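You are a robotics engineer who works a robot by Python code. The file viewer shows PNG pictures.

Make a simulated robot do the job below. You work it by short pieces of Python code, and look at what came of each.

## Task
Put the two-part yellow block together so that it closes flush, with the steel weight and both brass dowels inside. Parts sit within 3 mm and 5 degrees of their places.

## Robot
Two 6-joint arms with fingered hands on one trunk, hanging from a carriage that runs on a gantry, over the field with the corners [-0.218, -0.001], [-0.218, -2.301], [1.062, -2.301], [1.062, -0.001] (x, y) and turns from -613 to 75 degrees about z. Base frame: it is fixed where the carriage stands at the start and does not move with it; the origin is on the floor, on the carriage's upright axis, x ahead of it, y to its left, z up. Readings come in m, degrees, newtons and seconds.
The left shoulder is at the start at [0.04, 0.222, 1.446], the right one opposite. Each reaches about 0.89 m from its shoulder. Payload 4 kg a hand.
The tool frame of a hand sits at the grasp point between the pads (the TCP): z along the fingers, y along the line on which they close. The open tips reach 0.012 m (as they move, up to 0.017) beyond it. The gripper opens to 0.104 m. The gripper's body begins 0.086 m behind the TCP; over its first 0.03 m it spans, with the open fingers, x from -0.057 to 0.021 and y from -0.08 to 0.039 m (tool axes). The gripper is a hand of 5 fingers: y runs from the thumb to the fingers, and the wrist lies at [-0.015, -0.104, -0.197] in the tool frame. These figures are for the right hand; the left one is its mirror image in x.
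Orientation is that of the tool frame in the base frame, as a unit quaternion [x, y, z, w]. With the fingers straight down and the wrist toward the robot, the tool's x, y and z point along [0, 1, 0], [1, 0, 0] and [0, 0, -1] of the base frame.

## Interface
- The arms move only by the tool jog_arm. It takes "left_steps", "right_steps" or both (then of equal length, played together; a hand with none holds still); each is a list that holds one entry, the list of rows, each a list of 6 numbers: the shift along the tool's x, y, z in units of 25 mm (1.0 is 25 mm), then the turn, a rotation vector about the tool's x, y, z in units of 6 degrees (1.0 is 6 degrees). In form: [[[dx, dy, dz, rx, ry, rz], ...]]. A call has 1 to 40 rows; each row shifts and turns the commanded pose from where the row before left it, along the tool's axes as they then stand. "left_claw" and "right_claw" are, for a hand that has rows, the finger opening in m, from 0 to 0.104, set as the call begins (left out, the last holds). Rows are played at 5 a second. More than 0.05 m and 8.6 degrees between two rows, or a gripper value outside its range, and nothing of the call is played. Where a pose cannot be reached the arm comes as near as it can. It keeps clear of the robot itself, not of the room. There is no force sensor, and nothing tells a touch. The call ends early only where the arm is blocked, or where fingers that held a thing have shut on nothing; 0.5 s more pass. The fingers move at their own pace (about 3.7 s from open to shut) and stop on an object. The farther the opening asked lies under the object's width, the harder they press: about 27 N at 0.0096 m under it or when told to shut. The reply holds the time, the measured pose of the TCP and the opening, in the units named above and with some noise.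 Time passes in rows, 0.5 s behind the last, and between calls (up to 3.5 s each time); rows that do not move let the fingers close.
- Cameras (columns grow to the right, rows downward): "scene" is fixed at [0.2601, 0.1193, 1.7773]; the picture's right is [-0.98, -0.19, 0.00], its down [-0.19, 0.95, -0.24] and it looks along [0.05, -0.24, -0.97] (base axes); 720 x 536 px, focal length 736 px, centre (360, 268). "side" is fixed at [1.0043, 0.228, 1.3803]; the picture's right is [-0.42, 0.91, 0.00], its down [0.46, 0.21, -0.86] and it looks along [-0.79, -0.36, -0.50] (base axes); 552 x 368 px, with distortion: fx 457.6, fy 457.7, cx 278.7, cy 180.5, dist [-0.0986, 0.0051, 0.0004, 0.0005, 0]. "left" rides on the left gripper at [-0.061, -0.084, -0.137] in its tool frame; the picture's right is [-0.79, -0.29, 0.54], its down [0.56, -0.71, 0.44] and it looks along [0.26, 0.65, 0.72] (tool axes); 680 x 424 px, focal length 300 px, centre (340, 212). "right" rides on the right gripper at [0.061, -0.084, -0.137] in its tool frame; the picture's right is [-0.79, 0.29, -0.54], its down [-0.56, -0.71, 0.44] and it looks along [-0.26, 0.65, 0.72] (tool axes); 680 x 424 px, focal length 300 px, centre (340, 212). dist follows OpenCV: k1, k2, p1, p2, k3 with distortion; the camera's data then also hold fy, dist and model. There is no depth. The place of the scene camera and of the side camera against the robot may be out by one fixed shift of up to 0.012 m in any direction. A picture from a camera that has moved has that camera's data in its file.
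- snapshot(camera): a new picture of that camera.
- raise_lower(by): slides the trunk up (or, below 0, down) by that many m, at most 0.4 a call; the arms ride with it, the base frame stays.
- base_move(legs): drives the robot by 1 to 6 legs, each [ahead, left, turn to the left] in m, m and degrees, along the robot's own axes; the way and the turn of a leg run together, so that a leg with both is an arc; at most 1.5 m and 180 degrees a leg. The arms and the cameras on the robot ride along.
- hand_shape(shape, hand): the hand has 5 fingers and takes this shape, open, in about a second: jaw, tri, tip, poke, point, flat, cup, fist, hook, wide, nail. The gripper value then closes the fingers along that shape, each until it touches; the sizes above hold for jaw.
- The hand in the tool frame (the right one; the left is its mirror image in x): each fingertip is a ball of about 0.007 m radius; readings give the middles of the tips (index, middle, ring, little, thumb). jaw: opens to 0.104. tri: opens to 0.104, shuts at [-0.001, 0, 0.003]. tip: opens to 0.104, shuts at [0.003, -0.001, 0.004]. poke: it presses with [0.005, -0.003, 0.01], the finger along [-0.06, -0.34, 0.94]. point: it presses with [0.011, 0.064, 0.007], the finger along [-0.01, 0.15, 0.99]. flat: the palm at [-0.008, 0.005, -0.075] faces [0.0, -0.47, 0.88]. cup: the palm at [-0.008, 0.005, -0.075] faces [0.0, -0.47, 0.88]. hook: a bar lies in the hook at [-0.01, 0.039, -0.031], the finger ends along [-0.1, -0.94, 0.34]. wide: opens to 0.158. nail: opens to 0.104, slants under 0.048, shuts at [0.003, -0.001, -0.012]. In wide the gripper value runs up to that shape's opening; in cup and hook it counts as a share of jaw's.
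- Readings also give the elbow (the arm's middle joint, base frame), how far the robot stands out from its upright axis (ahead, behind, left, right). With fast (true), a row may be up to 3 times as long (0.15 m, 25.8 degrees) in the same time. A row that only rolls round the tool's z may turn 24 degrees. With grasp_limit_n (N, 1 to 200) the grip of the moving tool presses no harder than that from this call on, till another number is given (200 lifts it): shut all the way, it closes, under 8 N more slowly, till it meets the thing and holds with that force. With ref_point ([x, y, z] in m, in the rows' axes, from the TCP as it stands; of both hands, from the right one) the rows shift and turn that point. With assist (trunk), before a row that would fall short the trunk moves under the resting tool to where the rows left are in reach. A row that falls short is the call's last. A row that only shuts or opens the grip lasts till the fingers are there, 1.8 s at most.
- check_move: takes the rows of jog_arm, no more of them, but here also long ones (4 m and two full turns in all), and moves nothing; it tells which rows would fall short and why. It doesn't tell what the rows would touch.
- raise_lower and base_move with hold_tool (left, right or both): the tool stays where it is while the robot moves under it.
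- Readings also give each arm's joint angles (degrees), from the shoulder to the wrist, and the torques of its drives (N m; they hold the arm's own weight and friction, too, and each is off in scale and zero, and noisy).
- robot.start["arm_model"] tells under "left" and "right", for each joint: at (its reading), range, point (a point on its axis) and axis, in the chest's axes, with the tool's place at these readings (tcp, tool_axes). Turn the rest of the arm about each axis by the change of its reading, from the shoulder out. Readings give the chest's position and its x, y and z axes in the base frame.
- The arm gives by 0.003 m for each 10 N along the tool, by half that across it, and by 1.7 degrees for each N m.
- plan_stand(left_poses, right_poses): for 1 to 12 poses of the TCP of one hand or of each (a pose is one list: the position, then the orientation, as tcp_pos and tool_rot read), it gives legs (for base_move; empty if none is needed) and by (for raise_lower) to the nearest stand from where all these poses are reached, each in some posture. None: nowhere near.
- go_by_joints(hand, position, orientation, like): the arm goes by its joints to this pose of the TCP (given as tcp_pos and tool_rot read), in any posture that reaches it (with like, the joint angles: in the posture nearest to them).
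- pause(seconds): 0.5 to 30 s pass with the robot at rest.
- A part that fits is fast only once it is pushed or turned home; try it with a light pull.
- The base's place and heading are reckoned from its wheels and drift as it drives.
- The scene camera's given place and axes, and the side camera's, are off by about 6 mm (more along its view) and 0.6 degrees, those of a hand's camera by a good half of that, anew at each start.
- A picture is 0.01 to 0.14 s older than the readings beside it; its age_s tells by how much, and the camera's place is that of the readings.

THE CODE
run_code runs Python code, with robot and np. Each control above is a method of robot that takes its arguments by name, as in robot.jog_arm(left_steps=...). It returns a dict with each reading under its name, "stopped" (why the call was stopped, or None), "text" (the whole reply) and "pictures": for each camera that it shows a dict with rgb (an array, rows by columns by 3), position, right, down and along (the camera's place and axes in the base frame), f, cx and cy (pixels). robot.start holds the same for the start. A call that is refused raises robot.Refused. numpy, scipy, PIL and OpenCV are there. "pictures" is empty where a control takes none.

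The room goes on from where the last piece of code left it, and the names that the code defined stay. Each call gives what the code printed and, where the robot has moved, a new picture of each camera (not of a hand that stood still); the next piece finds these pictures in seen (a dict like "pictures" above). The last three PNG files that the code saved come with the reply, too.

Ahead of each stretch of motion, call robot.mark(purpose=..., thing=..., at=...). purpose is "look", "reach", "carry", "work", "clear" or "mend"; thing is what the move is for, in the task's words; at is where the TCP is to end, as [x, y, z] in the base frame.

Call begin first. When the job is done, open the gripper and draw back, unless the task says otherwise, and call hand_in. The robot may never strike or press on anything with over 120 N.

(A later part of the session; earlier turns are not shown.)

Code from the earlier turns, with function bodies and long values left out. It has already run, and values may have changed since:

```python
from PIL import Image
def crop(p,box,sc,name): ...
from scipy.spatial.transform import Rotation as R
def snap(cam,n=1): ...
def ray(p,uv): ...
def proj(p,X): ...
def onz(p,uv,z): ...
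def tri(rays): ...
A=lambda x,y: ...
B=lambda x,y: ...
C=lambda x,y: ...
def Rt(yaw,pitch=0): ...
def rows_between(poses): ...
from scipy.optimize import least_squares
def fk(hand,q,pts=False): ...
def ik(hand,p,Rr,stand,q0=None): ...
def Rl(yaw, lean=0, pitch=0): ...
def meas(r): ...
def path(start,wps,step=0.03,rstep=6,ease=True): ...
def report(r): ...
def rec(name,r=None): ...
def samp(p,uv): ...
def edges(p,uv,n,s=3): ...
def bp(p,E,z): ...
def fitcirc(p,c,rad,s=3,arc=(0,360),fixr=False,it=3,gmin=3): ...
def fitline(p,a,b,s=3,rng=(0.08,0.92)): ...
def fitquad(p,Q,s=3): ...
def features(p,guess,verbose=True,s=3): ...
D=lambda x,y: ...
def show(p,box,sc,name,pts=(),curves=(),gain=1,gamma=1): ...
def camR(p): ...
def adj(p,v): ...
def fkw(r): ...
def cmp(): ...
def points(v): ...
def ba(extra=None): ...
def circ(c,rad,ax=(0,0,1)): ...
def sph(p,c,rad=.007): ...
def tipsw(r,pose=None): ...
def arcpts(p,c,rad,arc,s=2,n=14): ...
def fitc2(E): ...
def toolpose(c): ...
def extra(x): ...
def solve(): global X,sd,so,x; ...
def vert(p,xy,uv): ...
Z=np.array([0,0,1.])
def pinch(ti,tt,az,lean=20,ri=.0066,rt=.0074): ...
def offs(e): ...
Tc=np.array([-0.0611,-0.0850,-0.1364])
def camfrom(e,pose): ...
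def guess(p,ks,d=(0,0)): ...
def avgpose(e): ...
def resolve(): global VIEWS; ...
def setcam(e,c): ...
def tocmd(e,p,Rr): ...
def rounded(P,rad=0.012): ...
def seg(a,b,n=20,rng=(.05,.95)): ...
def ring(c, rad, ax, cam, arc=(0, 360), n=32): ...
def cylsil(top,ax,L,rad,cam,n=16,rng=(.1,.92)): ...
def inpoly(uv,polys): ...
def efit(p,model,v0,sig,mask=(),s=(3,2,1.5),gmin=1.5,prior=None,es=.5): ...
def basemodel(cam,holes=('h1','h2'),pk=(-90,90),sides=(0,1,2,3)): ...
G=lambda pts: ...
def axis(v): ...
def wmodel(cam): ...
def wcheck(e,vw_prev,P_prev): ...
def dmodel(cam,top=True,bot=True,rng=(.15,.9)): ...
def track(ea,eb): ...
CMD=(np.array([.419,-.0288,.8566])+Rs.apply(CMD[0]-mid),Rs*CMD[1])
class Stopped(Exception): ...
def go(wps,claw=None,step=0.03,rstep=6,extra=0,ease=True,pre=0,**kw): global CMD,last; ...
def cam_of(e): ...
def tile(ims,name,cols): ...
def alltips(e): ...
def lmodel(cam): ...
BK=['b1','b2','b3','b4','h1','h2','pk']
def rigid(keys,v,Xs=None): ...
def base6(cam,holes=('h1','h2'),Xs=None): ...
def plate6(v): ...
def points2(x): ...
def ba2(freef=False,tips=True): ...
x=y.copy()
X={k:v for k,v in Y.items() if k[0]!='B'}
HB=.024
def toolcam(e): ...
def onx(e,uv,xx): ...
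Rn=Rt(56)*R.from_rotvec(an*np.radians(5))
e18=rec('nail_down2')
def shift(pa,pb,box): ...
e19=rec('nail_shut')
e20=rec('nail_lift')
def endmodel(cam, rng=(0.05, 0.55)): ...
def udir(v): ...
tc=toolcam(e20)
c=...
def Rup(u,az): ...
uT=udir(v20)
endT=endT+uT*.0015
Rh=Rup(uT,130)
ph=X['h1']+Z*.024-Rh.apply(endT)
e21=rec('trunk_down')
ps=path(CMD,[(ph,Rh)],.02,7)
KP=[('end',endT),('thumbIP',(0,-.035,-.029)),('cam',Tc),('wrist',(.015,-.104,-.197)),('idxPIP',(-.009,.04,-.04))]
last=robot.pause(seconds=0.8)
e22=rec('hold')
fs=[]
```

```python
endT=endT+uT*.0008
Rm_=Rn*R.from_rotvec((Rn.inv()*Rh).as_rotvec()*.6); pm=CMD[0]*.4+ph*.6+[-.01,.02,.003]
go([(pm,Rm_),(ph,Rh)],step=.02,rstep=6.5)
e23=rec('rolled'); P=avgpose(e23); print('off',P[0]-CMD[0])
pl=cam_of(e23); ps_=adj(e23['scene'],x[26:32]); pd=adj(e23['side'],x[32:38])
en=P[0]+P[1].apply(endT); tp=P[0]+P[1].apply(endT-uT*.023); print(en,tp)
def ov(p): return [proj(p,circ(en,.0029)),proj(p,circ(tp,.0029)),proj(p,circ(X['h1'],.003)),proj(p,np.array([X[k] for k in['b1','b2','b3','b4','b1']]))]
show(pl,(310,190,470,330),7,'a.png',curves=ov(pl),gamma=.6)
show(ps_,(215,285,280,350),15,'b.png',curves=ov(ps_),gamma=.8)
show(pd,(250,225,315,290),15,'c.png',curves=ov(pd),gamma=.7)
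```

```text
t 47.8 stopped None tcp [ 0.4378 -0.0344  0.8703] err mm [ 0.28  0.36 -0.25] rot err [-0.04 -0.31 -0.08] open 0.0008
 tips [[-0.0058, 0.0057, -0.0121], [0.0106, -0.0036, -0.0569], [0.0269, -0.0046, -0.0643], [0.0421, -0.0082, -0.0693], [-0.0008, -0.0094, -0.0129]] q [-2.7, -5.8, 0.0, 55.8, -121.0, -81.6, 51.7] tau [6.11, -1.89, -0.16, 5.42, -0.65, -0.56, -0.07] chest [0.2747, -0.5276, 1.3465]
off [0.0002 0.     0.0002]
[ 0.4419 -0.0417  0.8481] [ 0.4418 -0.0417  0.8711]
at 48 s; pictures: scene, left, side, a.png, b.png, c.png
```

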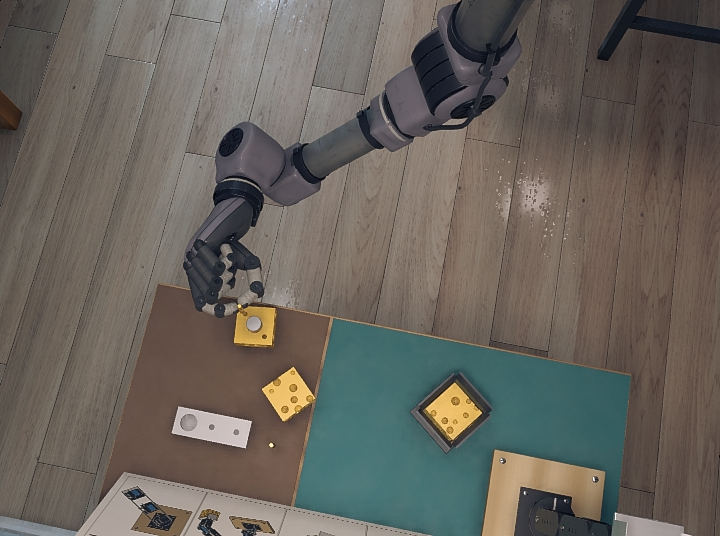

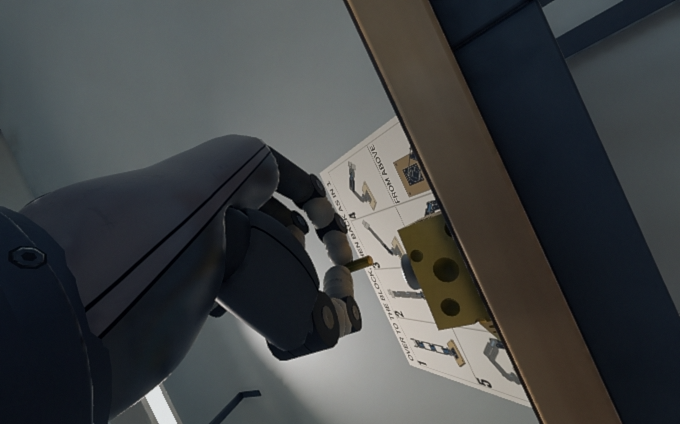

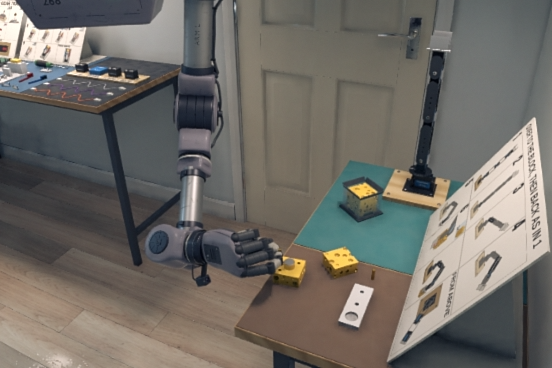

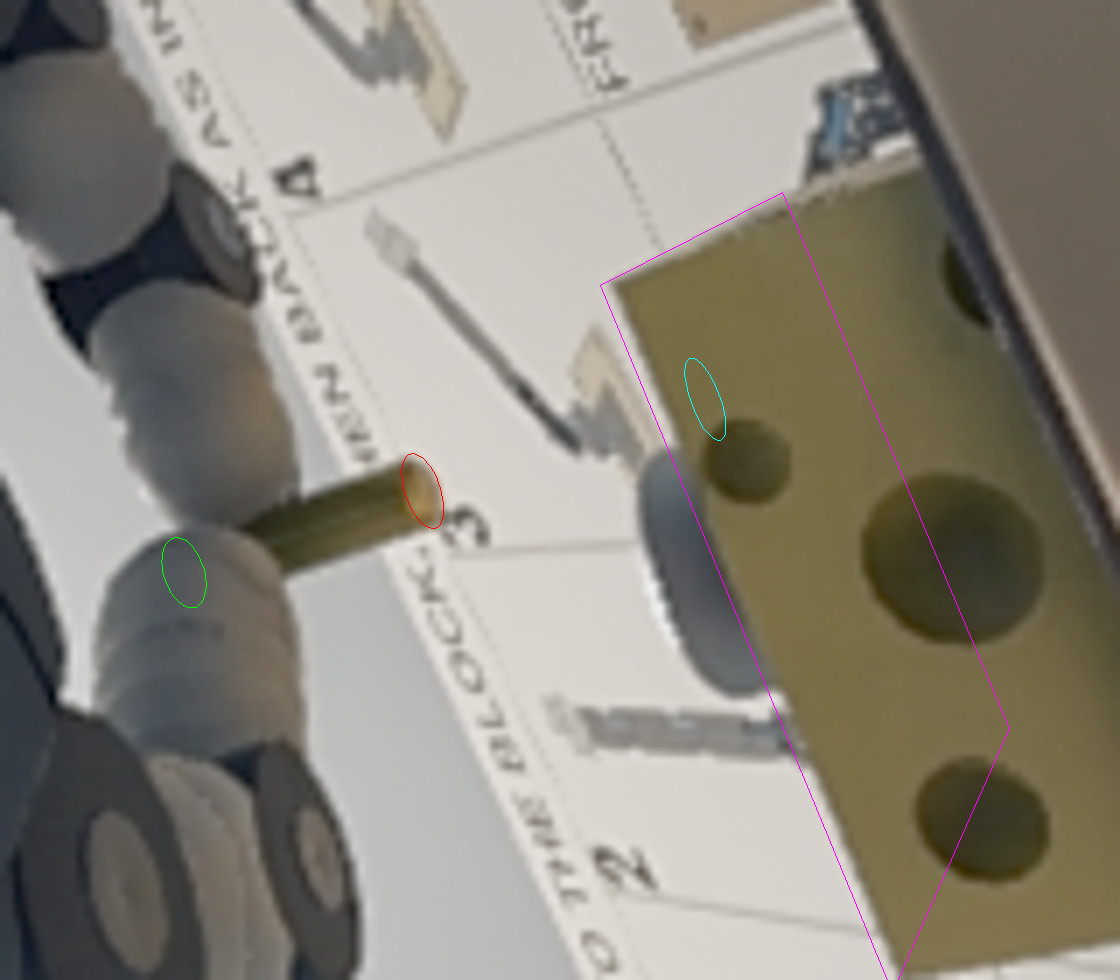

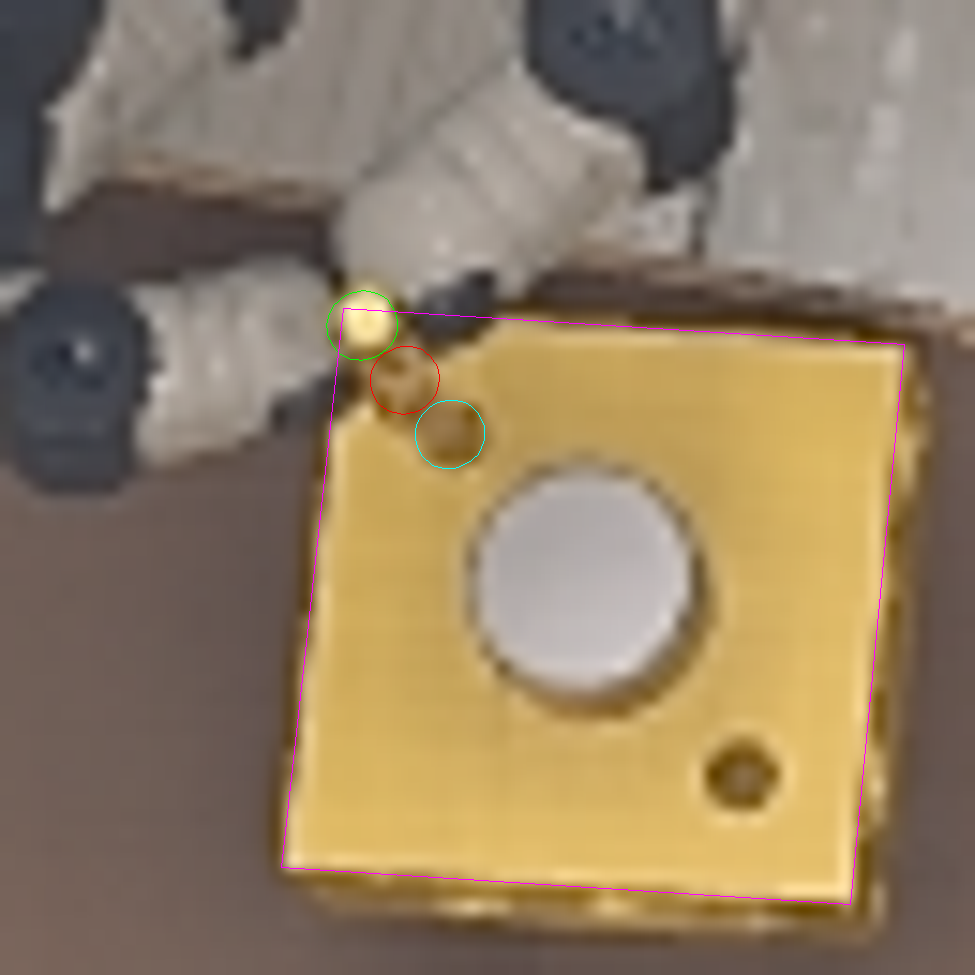

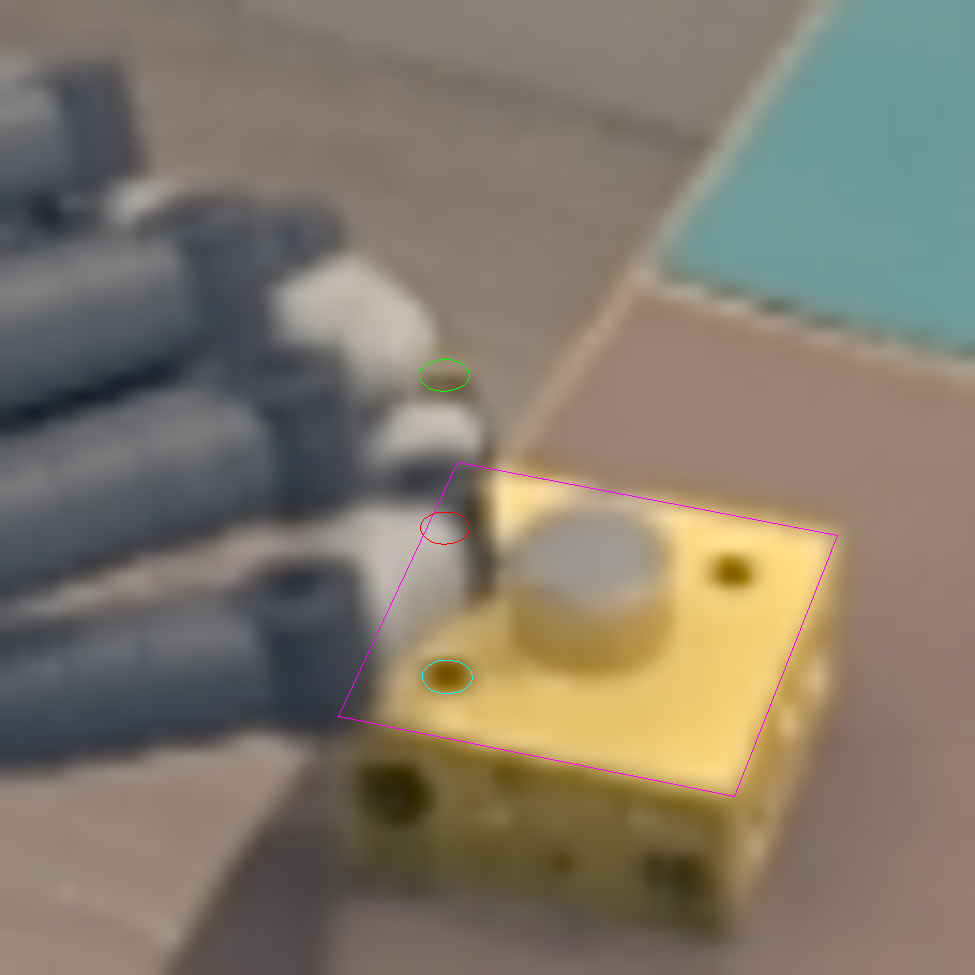

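```python
def blob(p,u0,rad=3.0,ch=None,dark=False):
    im=p['rgb'].astype(float); im=im[...,:2].mean(2) if ch is None else im@np.array(ch); u=np.array(u0,float)
    if dark: im=-im
    yy,xx=np.mgrid[:im.shape[0],:im.shape[1]]+.5
    for k in range(4):
        d=np.hypot(xx-u[0],yy-u[1]); m=d<rad; hi=im[d<1.3].mean(); lo=np.percentile(im[(d>=rad-.3)&(d<rad+1)],70)
        w=np.clip((im-(lo+.25*(hi-lo)))/(.75*(hi-lo)),0,1)*m; u=np.array([(w*xx).sum(),(w*yy).sum()])/w.sum()
    return u
def scenebase(e,mask=()):
    p=adj(e['scene'],x[26:32])
    def m(v):
        Y,up=rigid(BK,np.r_[v[:2],0,0,0,v[2]]); c_=Y['pk']; Q=[c_+(Y['b%d'%i]-c_)*v[3] for i in(1,2,3,4)]
        return [seg(Q[i],Q[(i+1)%4],30) for i in range(4)]+[ring(Y['h2'],v[4],Z,p,n=20)]
    v,sd_,E,r_,c=efit(p,m,[0,0,0,1,.003],[.002,.002,.03,.01,.0003],mask,s=(1.5,1.2,1),gmin=6); return v,rigid(BK,np.r_[v[:2],0,0,0,v[2]])[0]
def lowmodel(cam,Y):
    def m(v):
        o=v[:3]; return [seg(Y['b1']+o,Y['b2']+o,40),seg(Y['b1']+o,Y['b1']+o-Z*HB,14,(.05,.45)),seg(Y['b2']+o,Y['b2']+o-Z*HB,14,(.05,.6))]
    return m
def hcheck(e,eT,uT_,names=('a.png','b.png'),endvis=True):
    P=avgpose(e); pl=cam_of(e); ps_=adj(e['scene'],x[26:32])
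    vs,Y=scenebase(e,[[(225,295),(252,295),(252,309),(236,317),(225,317)]]); print('scene base',vs*1000)
    vo,so_,E,r_,cb=efit(pl,lowmodel(pl,Y),[0,0,-.0008],[.001,.0007,.001],s=(2.5,1.5,1.2),gmin=8); print('block seen by hand cam',vo*1000,so_*1000,r_)
    pl=dict(pl); pl['position']=pl['position']-vo; P=(P[0]-vo,P[1])
    en=P[0]+P[1].apply(eT); a0=-P[1].apply(uT_); ut=blob(ps_,proj(ps_,en+a0*.023)[0],2.6,ch=[.5,.5,-.3]); print('top px',ut,'pred',proj(ps_,en+a0*.023)[0])
    def m(v):
        a=axis(v[3:5]); o=cylsil(v[:3],-a,.023,v[5],pl,rng=(.06,.42) if endvis else (.25,.45))
        return o+([ring(v[:3],.0023,a,pl,(110,250),10)] if endvis else [])
    v,sd_,E,r_,c=efit(pl,m,np.r_[en,a0[:2]/a0[2],.0028],[.001,.001,.001,.05,.05,.0002] if endvis else [.0004,.0004,.0003,.01,.01,.0002],s=(1.5,1.2,1),prior=lambda v:(proj(ps_,v[:3]+axis(v[3:5])*.023)[0]-ut)/.15)
    print('end - hole',(v[:3]-Y['h1'])*1000,'top - hole',(v[:3]+axis(v[3:5])*.023-Y['h1'])*1000,'tilt',np.degrees(v[3:5]),'r',v[5],'sd',sd_*1000,r_)
    show(pl,(330,215,470,340),7,names[0],E,curves=c+cb,gamma=.6)
    show(ps_,(228,295,258,325),32,names[1],[ut],curves=[proj(ps_,circ(v[:3],.0028)),proj(ps_,circ(v[:3]+axis(v[3:5])*.023,.0023)),proj(ps_,circ(Y['h1'],.003))],gamma=.9)
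    return v,Y,P
vh,Yh,Ph=hcheck(e23,endT,uT)
print(Ph[1].inv().apply(vh[:3]-Ph[0]),endT)
```

```text
scene base [ -0.0629  -0.0713  -1.3671 998.8812   3.066 ]
block seen by hand cam [ 0.183   0.723  -0.4447] [0.1251 0.2643 0.1148] 0.15846070416733354
top px [239.4999 306.2521] pred [239.3727 306.0949]
end - hole [-0.015  -0.546  23.6993] top - hole [-0.1477 -0.4755 46.6988] tilt [-0.3305  0.1757] r 0.002766364036173789 sd [ 0.1803  0.7172  0.3353 10.4968 29.1696  0.0488] 0.09116632159620622
[-0.0208 -0.0076 -0.0096] [-0.0206 -0.0075 -0.0098]
at 48 s; pictures: a.png, b.png
```

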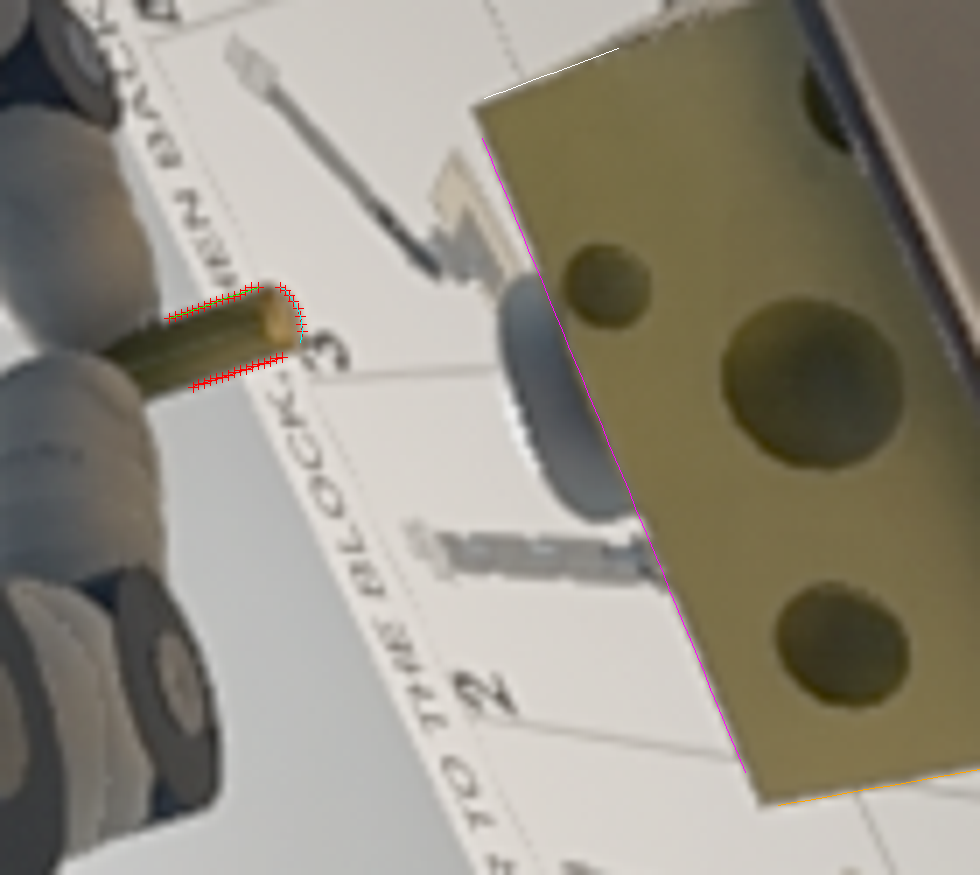

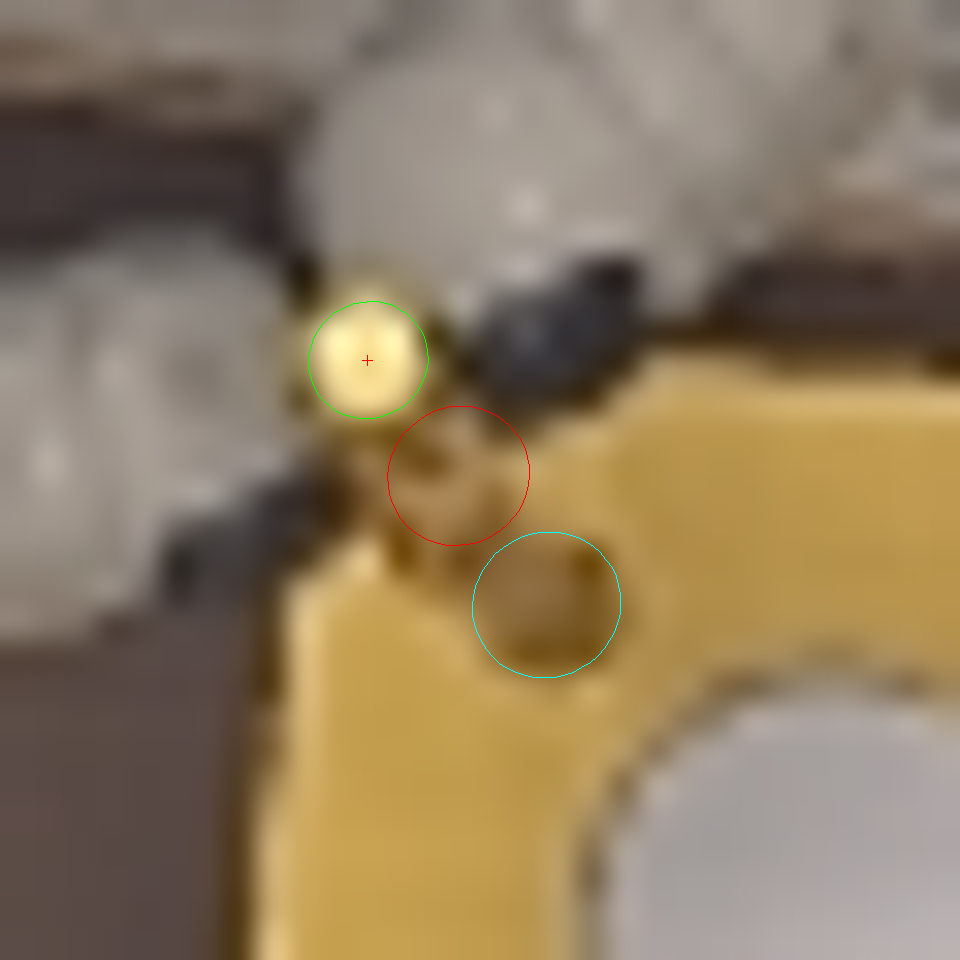

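```python
endT=Ph[1].inv().apply(vh[:3]-Ph[0]); uT=Ph[1].inv().apply(-axis(vh[3:5]))
s23=snap('scene',12)
go([(CMD[0]+[0,0,-.015],Rh)],step=.006)
e24=rec('h_9'); e24['scene']=snap('scene',12)
vh,Yh,Ph=hcheck(e24,endT,uT)
fs=[]
for i,p in enumerate([e18['scene'],s23,e24['scene']]):
    for j,m in enumerate([Image.NEAREST,Image.LANCZOS]):
        Image.fromarray(p['rgb']).crop((233,301,251,319)).resize((450,450),m).save('/tmp/t%d%d.jpg'%(j,i),quality=95)
tile(['/tmp/t%d%d.jpg'%(j,i) for j in(0,1) for i in range(3)],'c.png',3)
```

```text
t 48.9 stopped None tcp [ 0.4373 -0.035   0.8558] err mm [-0.22 -0.24  0.25] rot err [ 0.08 -0.26 -0.17] open 0.0008
 tips [[-0.0058, 0.0057, -0.0121], [0.0106, -0.0036, -0.0569], [0.0269, -0.0046, -0.0643], [0.0431, -0.0085, -0.0688], [-0.0008, -0.0094, -0.0129]] q [-1.0, -5.4, 0.0, 50.7, -121.1, -83.3, 54.7] tau [7.1, -1.78, -0.21, 5.4, -0.5, -0.7, -0.03] chest [0.2747, -0.5276, 1.3465]
scene base [ -0.0522  -0.0754  -1.1893 998.9829   3.0715]
block seen by hand cam [-0.3004  0.3224 -0.5039] [0.128  0.2698 0.1473] 0.11293096467980893
top px [241.3629 308.8437] pred [241.4791 309.0712]
end - hole [-0.3569 -0.0216  9.2115] top - hole [-0.2785 -0.1706 32.2109] tilt [ 0.1953 -0.3714] r 0.0027801010096352168 sd [ 0.1796  0.7178  0.3365 10.7181 29.2972  0.0517] 0.09640519182258231
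at 49 s; pictures: scene, left, side, a.png, b.png, c.png
```

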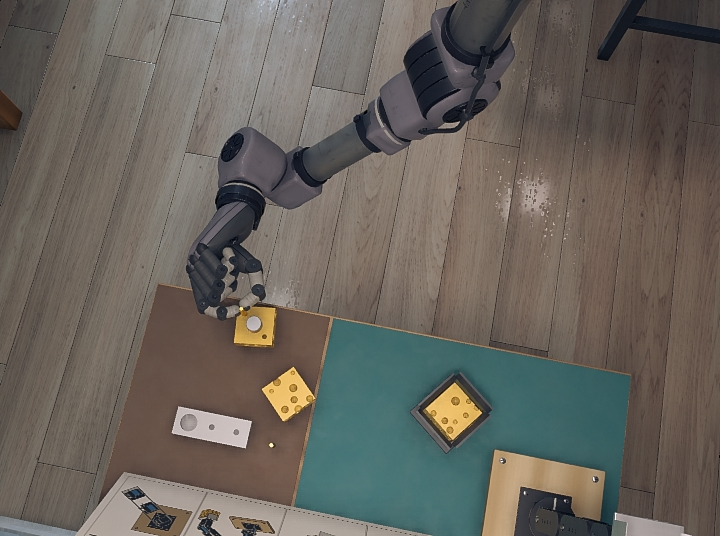

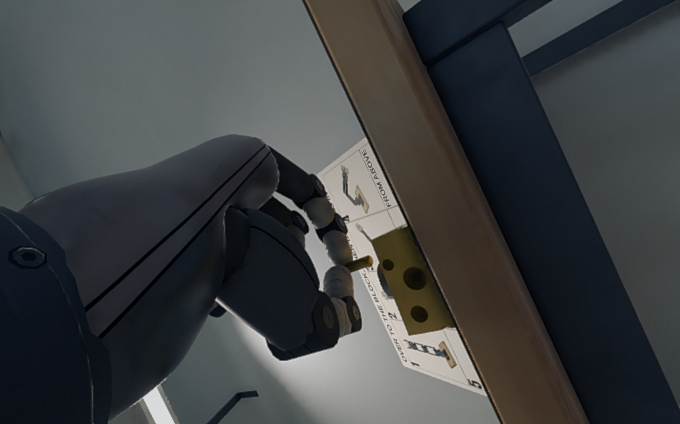

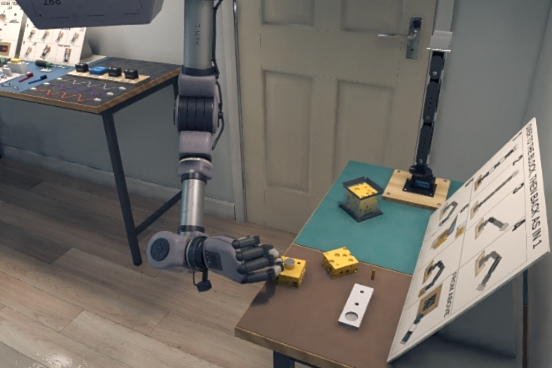

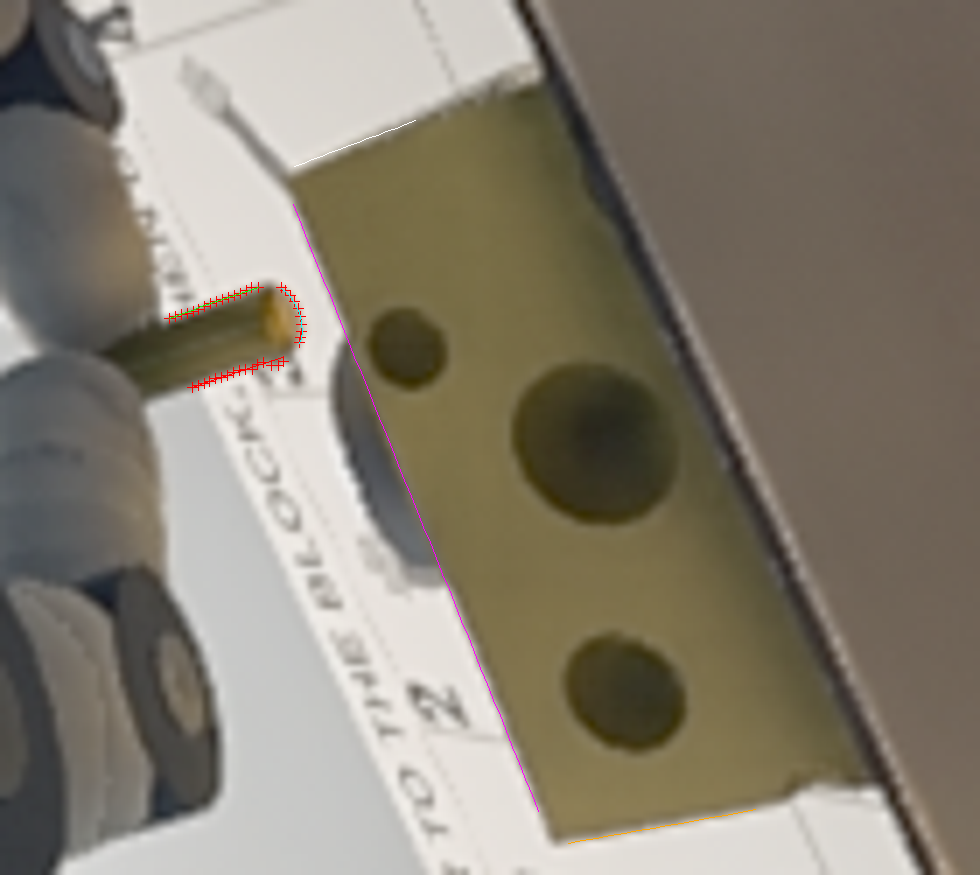

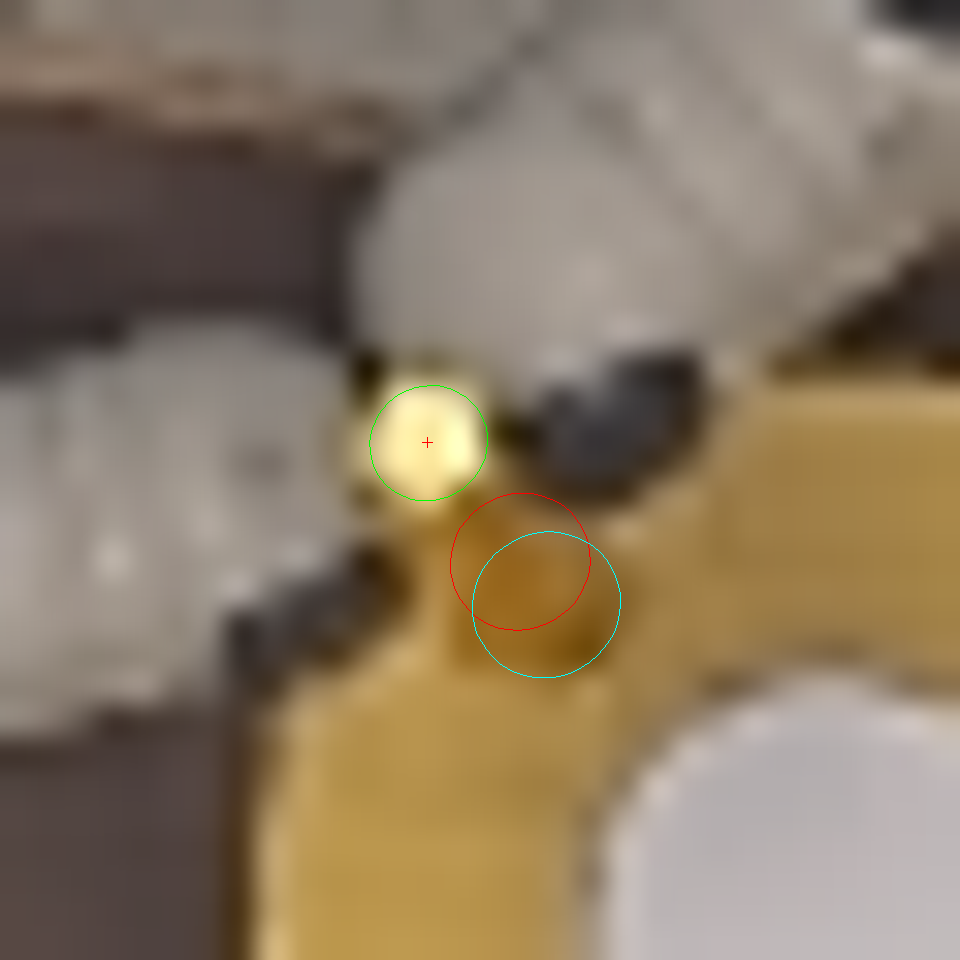

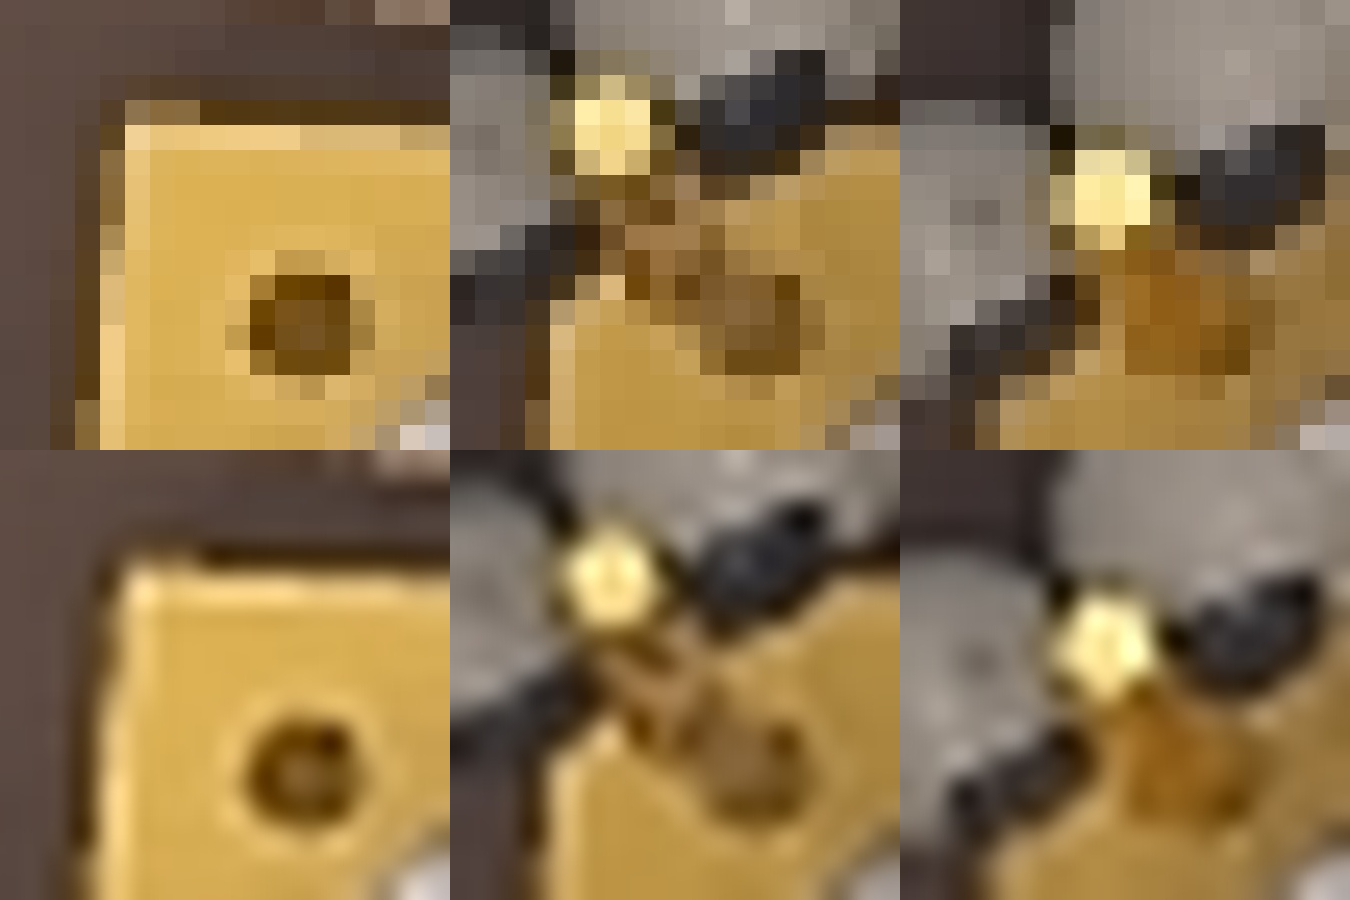

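```python
from scipy.ndimage import gaussian_filter
def scenefit(p,ut,uh,b0,hole=True):
    x0,y0=int(ut[0])-5,int(ut[1])-3; N=18; ss=8
    im=p['rgb'][y0:y0+N,x0:x0+N].astype(float)@[.3,.6,.1]
    yy,xx=(np.mgrid[:N*ss,:N*ss]+.5)/ss; xx=xx+x0;yy=yy+y0
    Yp,Xp=np.mgrid[:N,:N]+.5; Xp=Xp+x0;Yp=Yp+y0
    d0=(np.array(b0)-ut)/np.linalg.norm(np.array(b0)-ut); al=(Xp-ut[0])*d0[0]+(Yp-ut[1])*d0[1]; la=(Xp-ut[0])*d0[1]-(Yp-ut[1])*d0[0]
    m=(al>4.0)&(al<11)&(abs(la)<4.2)&(np.hypot(Xp-254,Yp-323.7)>9.5)
    def rend(v):
        b=v[:2];d=b-ut;t=np.clip(((xx-ut[0])*d[0]+(yy-ut[1])*d[1])/(d@d),0,1); dd=np.hypot(xx-ut[0]-t*d[0],yy-ut[1]-t*d[1])
        cd_=np.clip((2.17-dd)*ss/2+.5,0,1); ch=np.clip((2.3-np.hypot(xx-uh[0],yy-uh[1]))*ss/2+.5,0,1)
        I=(v[2]+v[5]*(xx-uh[0])+v[6]*(yy-uh[1]))*(1-ch)+v[3]*ch; I=I*(1-cd_)+v[4]*cd_
        I=gaussian_filter(I,.3*ss).reshape(N,ss,N,ss).mean((1,3)); return I+.9*(I-gaussian_filter(I,1.0))
    so=least_squares(lambda v:(rend(v)-im)[m],np.r_[b0,150,100,100,0,0],loss='soft_l1',f_scale=6,x_scale=[1,1,20,20,20,2,2],diff_step=1e-4)
    return so.x,np.std(so.fun)
ps_=adj(e24['scene'],x[26:32]); uh=proj(ps_,Yh['h1'])[0]; print(uh,blob(e18['scene'],uh,3.2,dark=True))
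for p,ut in[(s23,np.array([239.5,306.25])),(e24['scene'],np.array([241.36,308.84]))]:
    for b0 in([2.85,3.65],[2.5,5.0]):
        v,r_=scenefit(p,ut,uh,ut+b0); print(v[:2]-ut,v[2:],r_)
print('upright would be',proj(ps_,vh[:3])[0]-proj(ps_,vh[:3]+Z*.023)[0])
for t in(0,1,2,3):
    d=vh[:3]-cam_of(e24)['position']; d/=np.linalg.norm(d); print(t,proj(ps_,vh[:3]+d*t/1000)[0]-[241.36,308.84],d*t)
print((s23['rgb'][303:318,235:250].astype(float)@[.3,.6,.1]).round().astype(int))
print((e24['scene']['rgb'][305:320,236:251].astype(float)@[.3,.6,.1]).round().astype(int))
```

```text
[245.0762 313.9008] [245.2044 314.0326]
[2.5774 5.427 ] [146.9184  99.2002 104.6164  -1.2902   2.317 ] 23.931518192940054
[2.64   5.5002] [146.0054  98.5162 107.267   -1.2577   1.2751] 20.91629687879561
[3.4333 4.879 ] [123.86    52.5155 105.7561  -1.3312   1.796 ] 16.105242761976136
[3.3792 4.8374] [123.7021  60.4533 105.2867  -2.6872   1.5522] 14.518676845673452
upright would be [2.8237 3.575 ]
0 [2.8947 3.7118] [-0.  0.  0.]
1 [2.8404 4.3214] [-0.2065  0.8624  0.4622]
2 [2.7861 4.9318] [-0.4129  1.7248  0.9244]
3 [2.7316 5.5432] [-0.6194  2.5872  1.3866]
[[105  72  25 107 120 128 134 138 150 162 115  51  35 112 130]
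 [122 112  55 129 186 140 116 153  97  78  59  44  40  93  94]
 [125 112 134 236 222 230  58  78  52  73  44  43  37  41  41]
 [126 120 124 222 213 220 108  35  46  45  47  37  48 132 137]
 [123 121  77 180 214 175  78  81  43  45  44  51 136 160 156]
 [130 122 109  93  94  79 106 131  69  78 135 160 150 145 146]
 [137 130  75  65 111  89  75 123 132 157 151 154 139 141 143]
 [104  53  38  38  83 125 130 130 104 143 148 153 138 139 142]
 [ 64  45  48  50 102  80 118 105  89 120 135 144 144 135 138]
 [ 53  44  56 130 188  77 106  73  94 103  99  70 136 137 136]
 [ 52  56 156 172 163 145 117 105 102 108  99  81 118 144 139]
 [ 63  62 188 165 157 157 165 144 110  96  87  83 109 139 134]
 [ 64  59 180 159 155 153 157 164 114  80  81  82 132 134 132]
 [ 61  57 176 160 155 153 154 156 158 144 131 159 144 136 135]
 [ 63  94 173 158 153 152 153 155 152 150 151 153 144 139 113]]
[[ 84  62  36  80 119 124 134 137 140 149 147 157 140 121 122]
 [120 116  91  21 105 100 121 122 136 152 129  70  40  40 135]
 [127 125 114  69 216 222 188  99 101  59  82  58  46  40  96]
 [125 128 113 156 234 228 241  56  27  55  47  47  50  44 114]
 [106 127 117 164 230 227 237 110  51  49  47  45  47  83 121]
 [126 134 125  81 156 198 101  99  71  46  42  48 111 132 116]
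 [135 134 127 109 112 112  99  91 109 107 102 143 130 126 113]
 [142 148  94  32  72 121 116 100 100 109 100 114 124 122 113]
 [103  67  52  45  55 129 114 101 103 111  96  96 115 122 124]
 [ 61  47  59  57  95 142 103 107 102  95  81  99 123 122 124]
 [ 51  55  53 107 162 151 107 106 101  84  75 116 122 115 119]
 [ 50 111 126 154 149 145 141 136 125 114 138 118 122 112  86]
 [ 94 151 145 140 144 143 138 136 134 133 133 116 114 123 143]
 [ 89 147 142 138 143 143 137 134 130 131 130 118 122 178 173]
 [106 154 141 138 141 140 134 130 123 122 127 116 184 173 168]]
at 49 s; pictures: none, as the robot has not moved
```

```python
en=Yh['h1']+[-.0008,.0019,.0102]; a=np.array([.00035,-.0019,.0229]);a/=np.linalg.norm(a)
endT=Ph[1].inv().apply(en-Ph[0]); uT=Ph[1].inv().apply(-a)
def aim(P,en,a,target):
    dR=R.from_rotvec(np.cross(a,Z)); newp=target+dR.apply(P[0]-en)
    return CMD[0]+(newp-P[0]),dR*CMD[1]
t=aim(Ph,en,a,Yh['h1']+Z*.0065); Rh=t[1]
go([t],step=.003,rstep=2)
e25=rec('h_6'); e25['scene']=snap('scene',12)
vh,Yh,Ph=hcheck(e25,endT,uT)
ut=blob(e25['scene'],proj(ps_,vh[:3]+Z*.023)[0],2.6,ch=[.5,.5,-.3])
for b0 in([2.85,3.65],[2.5,5.0]):
    v,r_=scenefit(e25['scene'],ut,uh,ut+b0); print(v[:2]-ut,v[2:],r_)
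```

```text
t 50.0 stopped None tcp [ 0.4364 -0.0365  0.8511] err mm [-1.59 -1.62 -0.2 ] rot err [ 0.35 -0.21  0.01] open 0.0008
 tips [[-0.0058, 0.0057, -0.0121], [0.0106, -0.0036, -0.0569], [0.0269, -0.0046, -0.0643], [0.0431, -0.0085, -0.0688], [-0.0008, -0.0094, -0.0129]] q [-2.5, -6.2, 0.0, 54.7, -118.1, -79.6, 52.4] tau [6.05, -2.48, -0.17, 5.52, -0.67, -0.57, 0.0] chest [0.2747, -0.5276, 1.3465]
scene base [ -0.0516  -0.0833  -1.1415 998.8799   3.0731]
block seen by hand cam [-0.6939  0.434  -0.5671] [0.1375 0.3081 0.1412] 0.1770428539772355
top px [241.7319 309.562 ] pred [241.8004 309.1367]
end - hole [-0.228   0.0032  5.1632] top - hole [-0.142  -0.0499 28.163 ] tilt [ 0.2142 -0.1323] r 0.0027949270090982387 sd [ 0.1865  0.7316  0.282  11.1528 30.3697  0.0524] 0.09951599774624881
[3.8256 4.0395] [117.5544  96.6374  87.4621   0.0574   1.9375] 15.673665141350464
[3.1183 4.3673] [121.0258  60.3719  89.3681  -1.4518   0.7262] 10.970128586798669
at 50 s; pictures: scene, left, side, a.png, b.png
```

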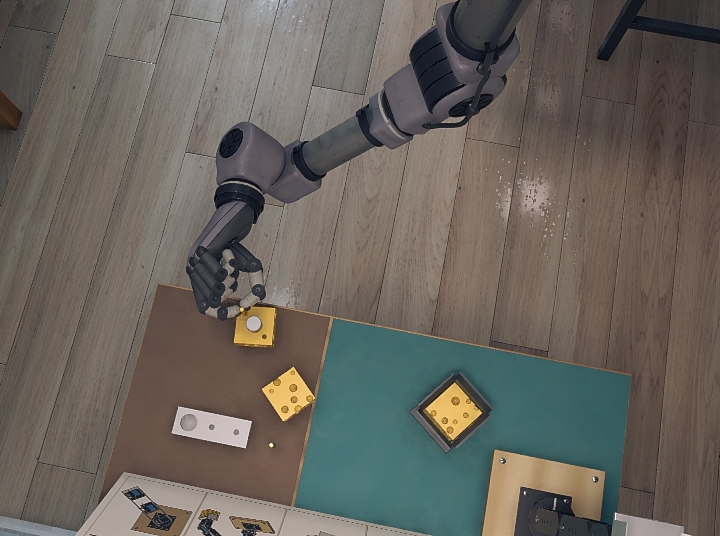

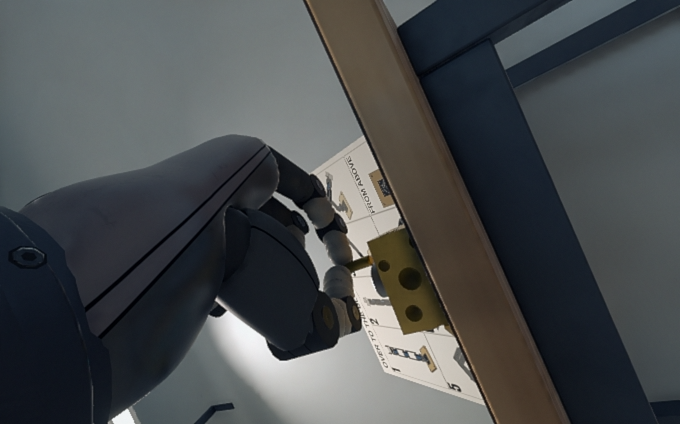

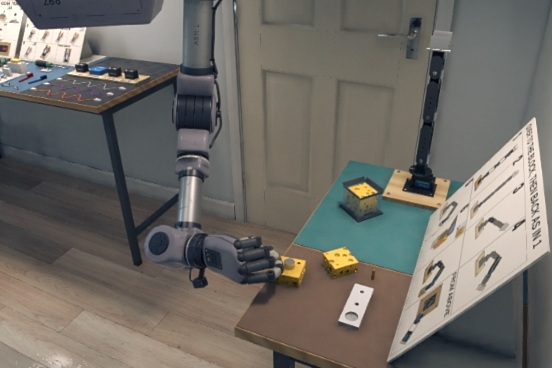

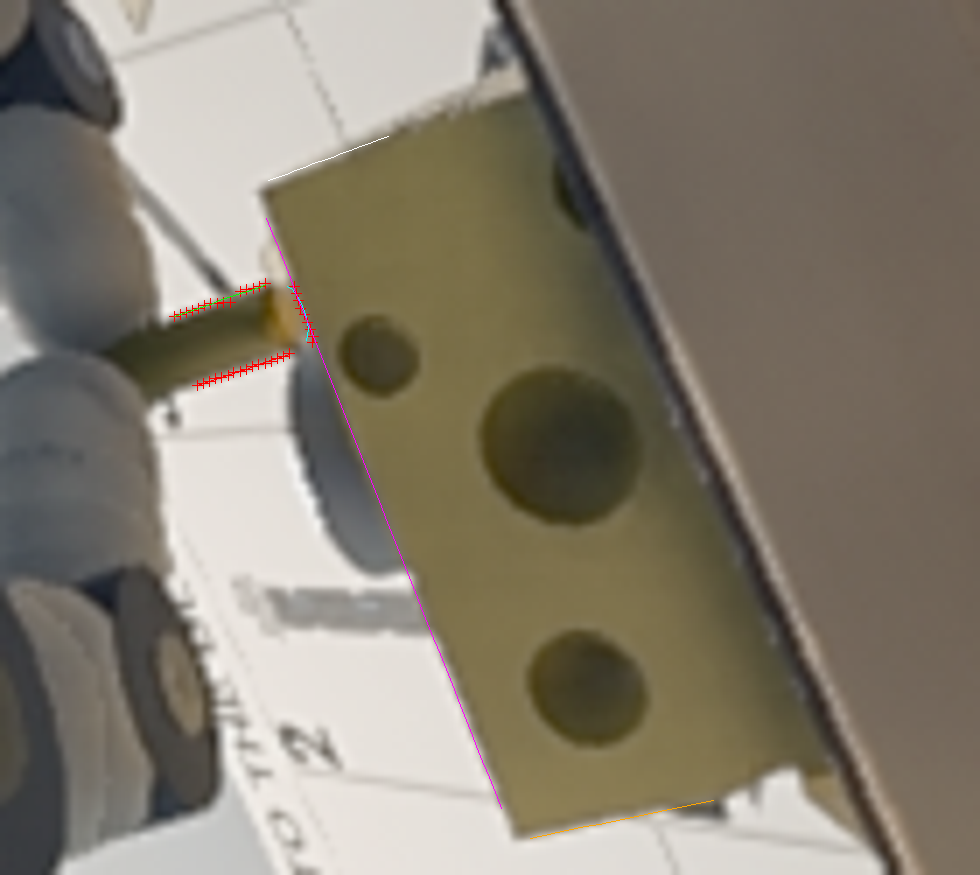

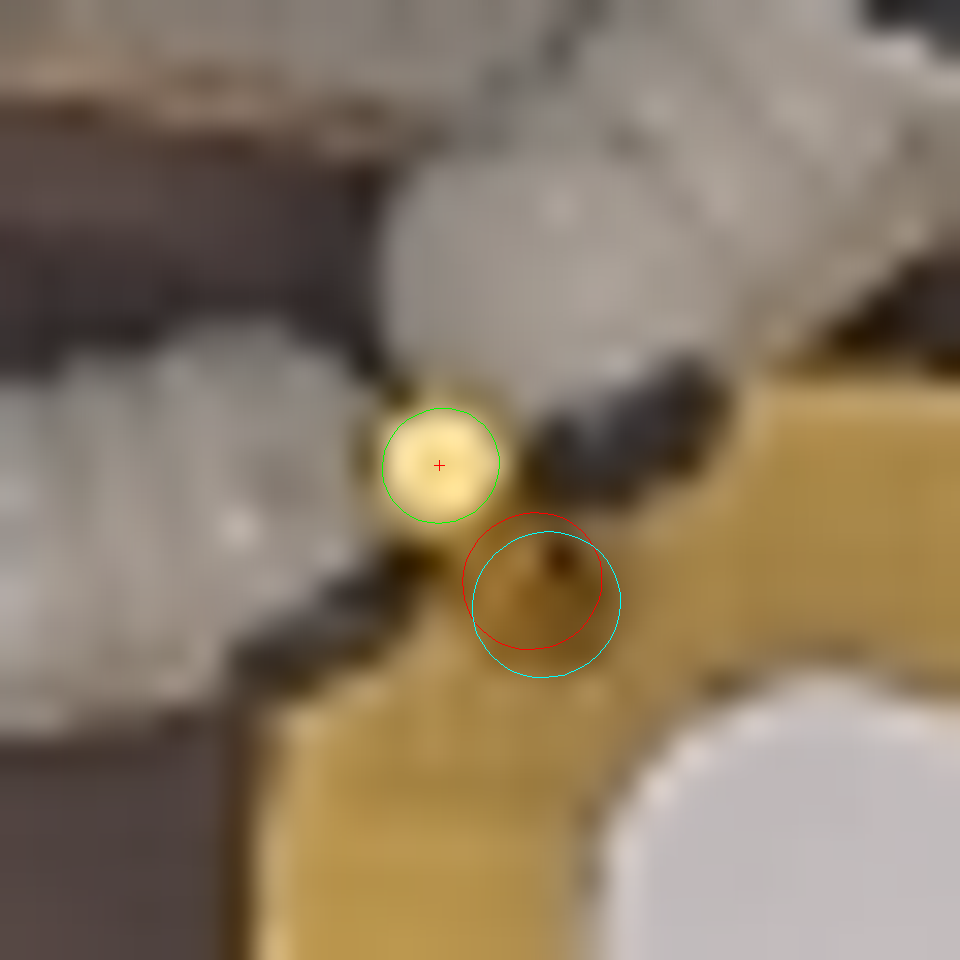

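```python
def topcheck(e,h):
    ut=blob(e['scene'],proj(ps_,Yh['h1']+Z*(h+.023))[0],2.6,ch=[.5,.5,-.3]); print('top px',ut,'top - hole',(onz(ps_,ut,Yh['h1'][2]+h+.023)-Yh['h1'])*1000,'off',(avgpose(e)[0]-CMD[0])*1000)
    show(e['scene'],(228,295,258,325),24,'b.png',[ut],curves=[proj(ps_,circ(Yh['h1'],.003))],gamma=.9)
    fs=[]
    for i,ee in enumerate([e25,e]):
        show(ee['left'],(320,225,400,305),8,'/tmp/t%d.jpg'%i,curves=cref,gamma=.6); fs.append('/tmp/t%d.jpg'%i)
    tile(fs,'a.png',2)
cref=[proj(tc,m[0]) for m in cylsil(endT,uT,.023,.0028,tc,rng=(0,.5))]
go([(CMD[0]+[.0003,-.00015,-.0058],Rh)],step=.0025)
e26=rec('h_0'); topcheck(e26,.0004); print((avgpose(e25)[0]-e25['cmd'][0])*1000)
```

```text
t 51.0 stopped None tcp [ 0.4373 -0.0344  0.8456] err mm [-0.99  0.63  0.1 ] rot err [ 0.47  0.03 -0.15] open 0.0008
 tips [[-0.0058, 0.0057, -0.0121], [0.0106, -0.0036, -0.0569], [0.0269, -0.0046, -0.0643], [0.0431, -0.0085, -0.0688], [-0.0008, -0.0094, -0.0129]] q [-1.8, -6.2, 0.0, 52.8, -118.2, -80.1, 53.4] tau [6.54, -2.09, -0.42, 5.16, -0.66, -0.73, -0.01] chest [0.2747, -0.5276, 1.3465]
top px [241.6089 309.9743] top - hole [ 0.8998 -0.2827 23.4   ] off [-0.6531  0.2332  0.4849]
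[-1.1562 -0.1939 -0.2015]
at 51 s; pictures: scene, left, side, b.png, a.png
```

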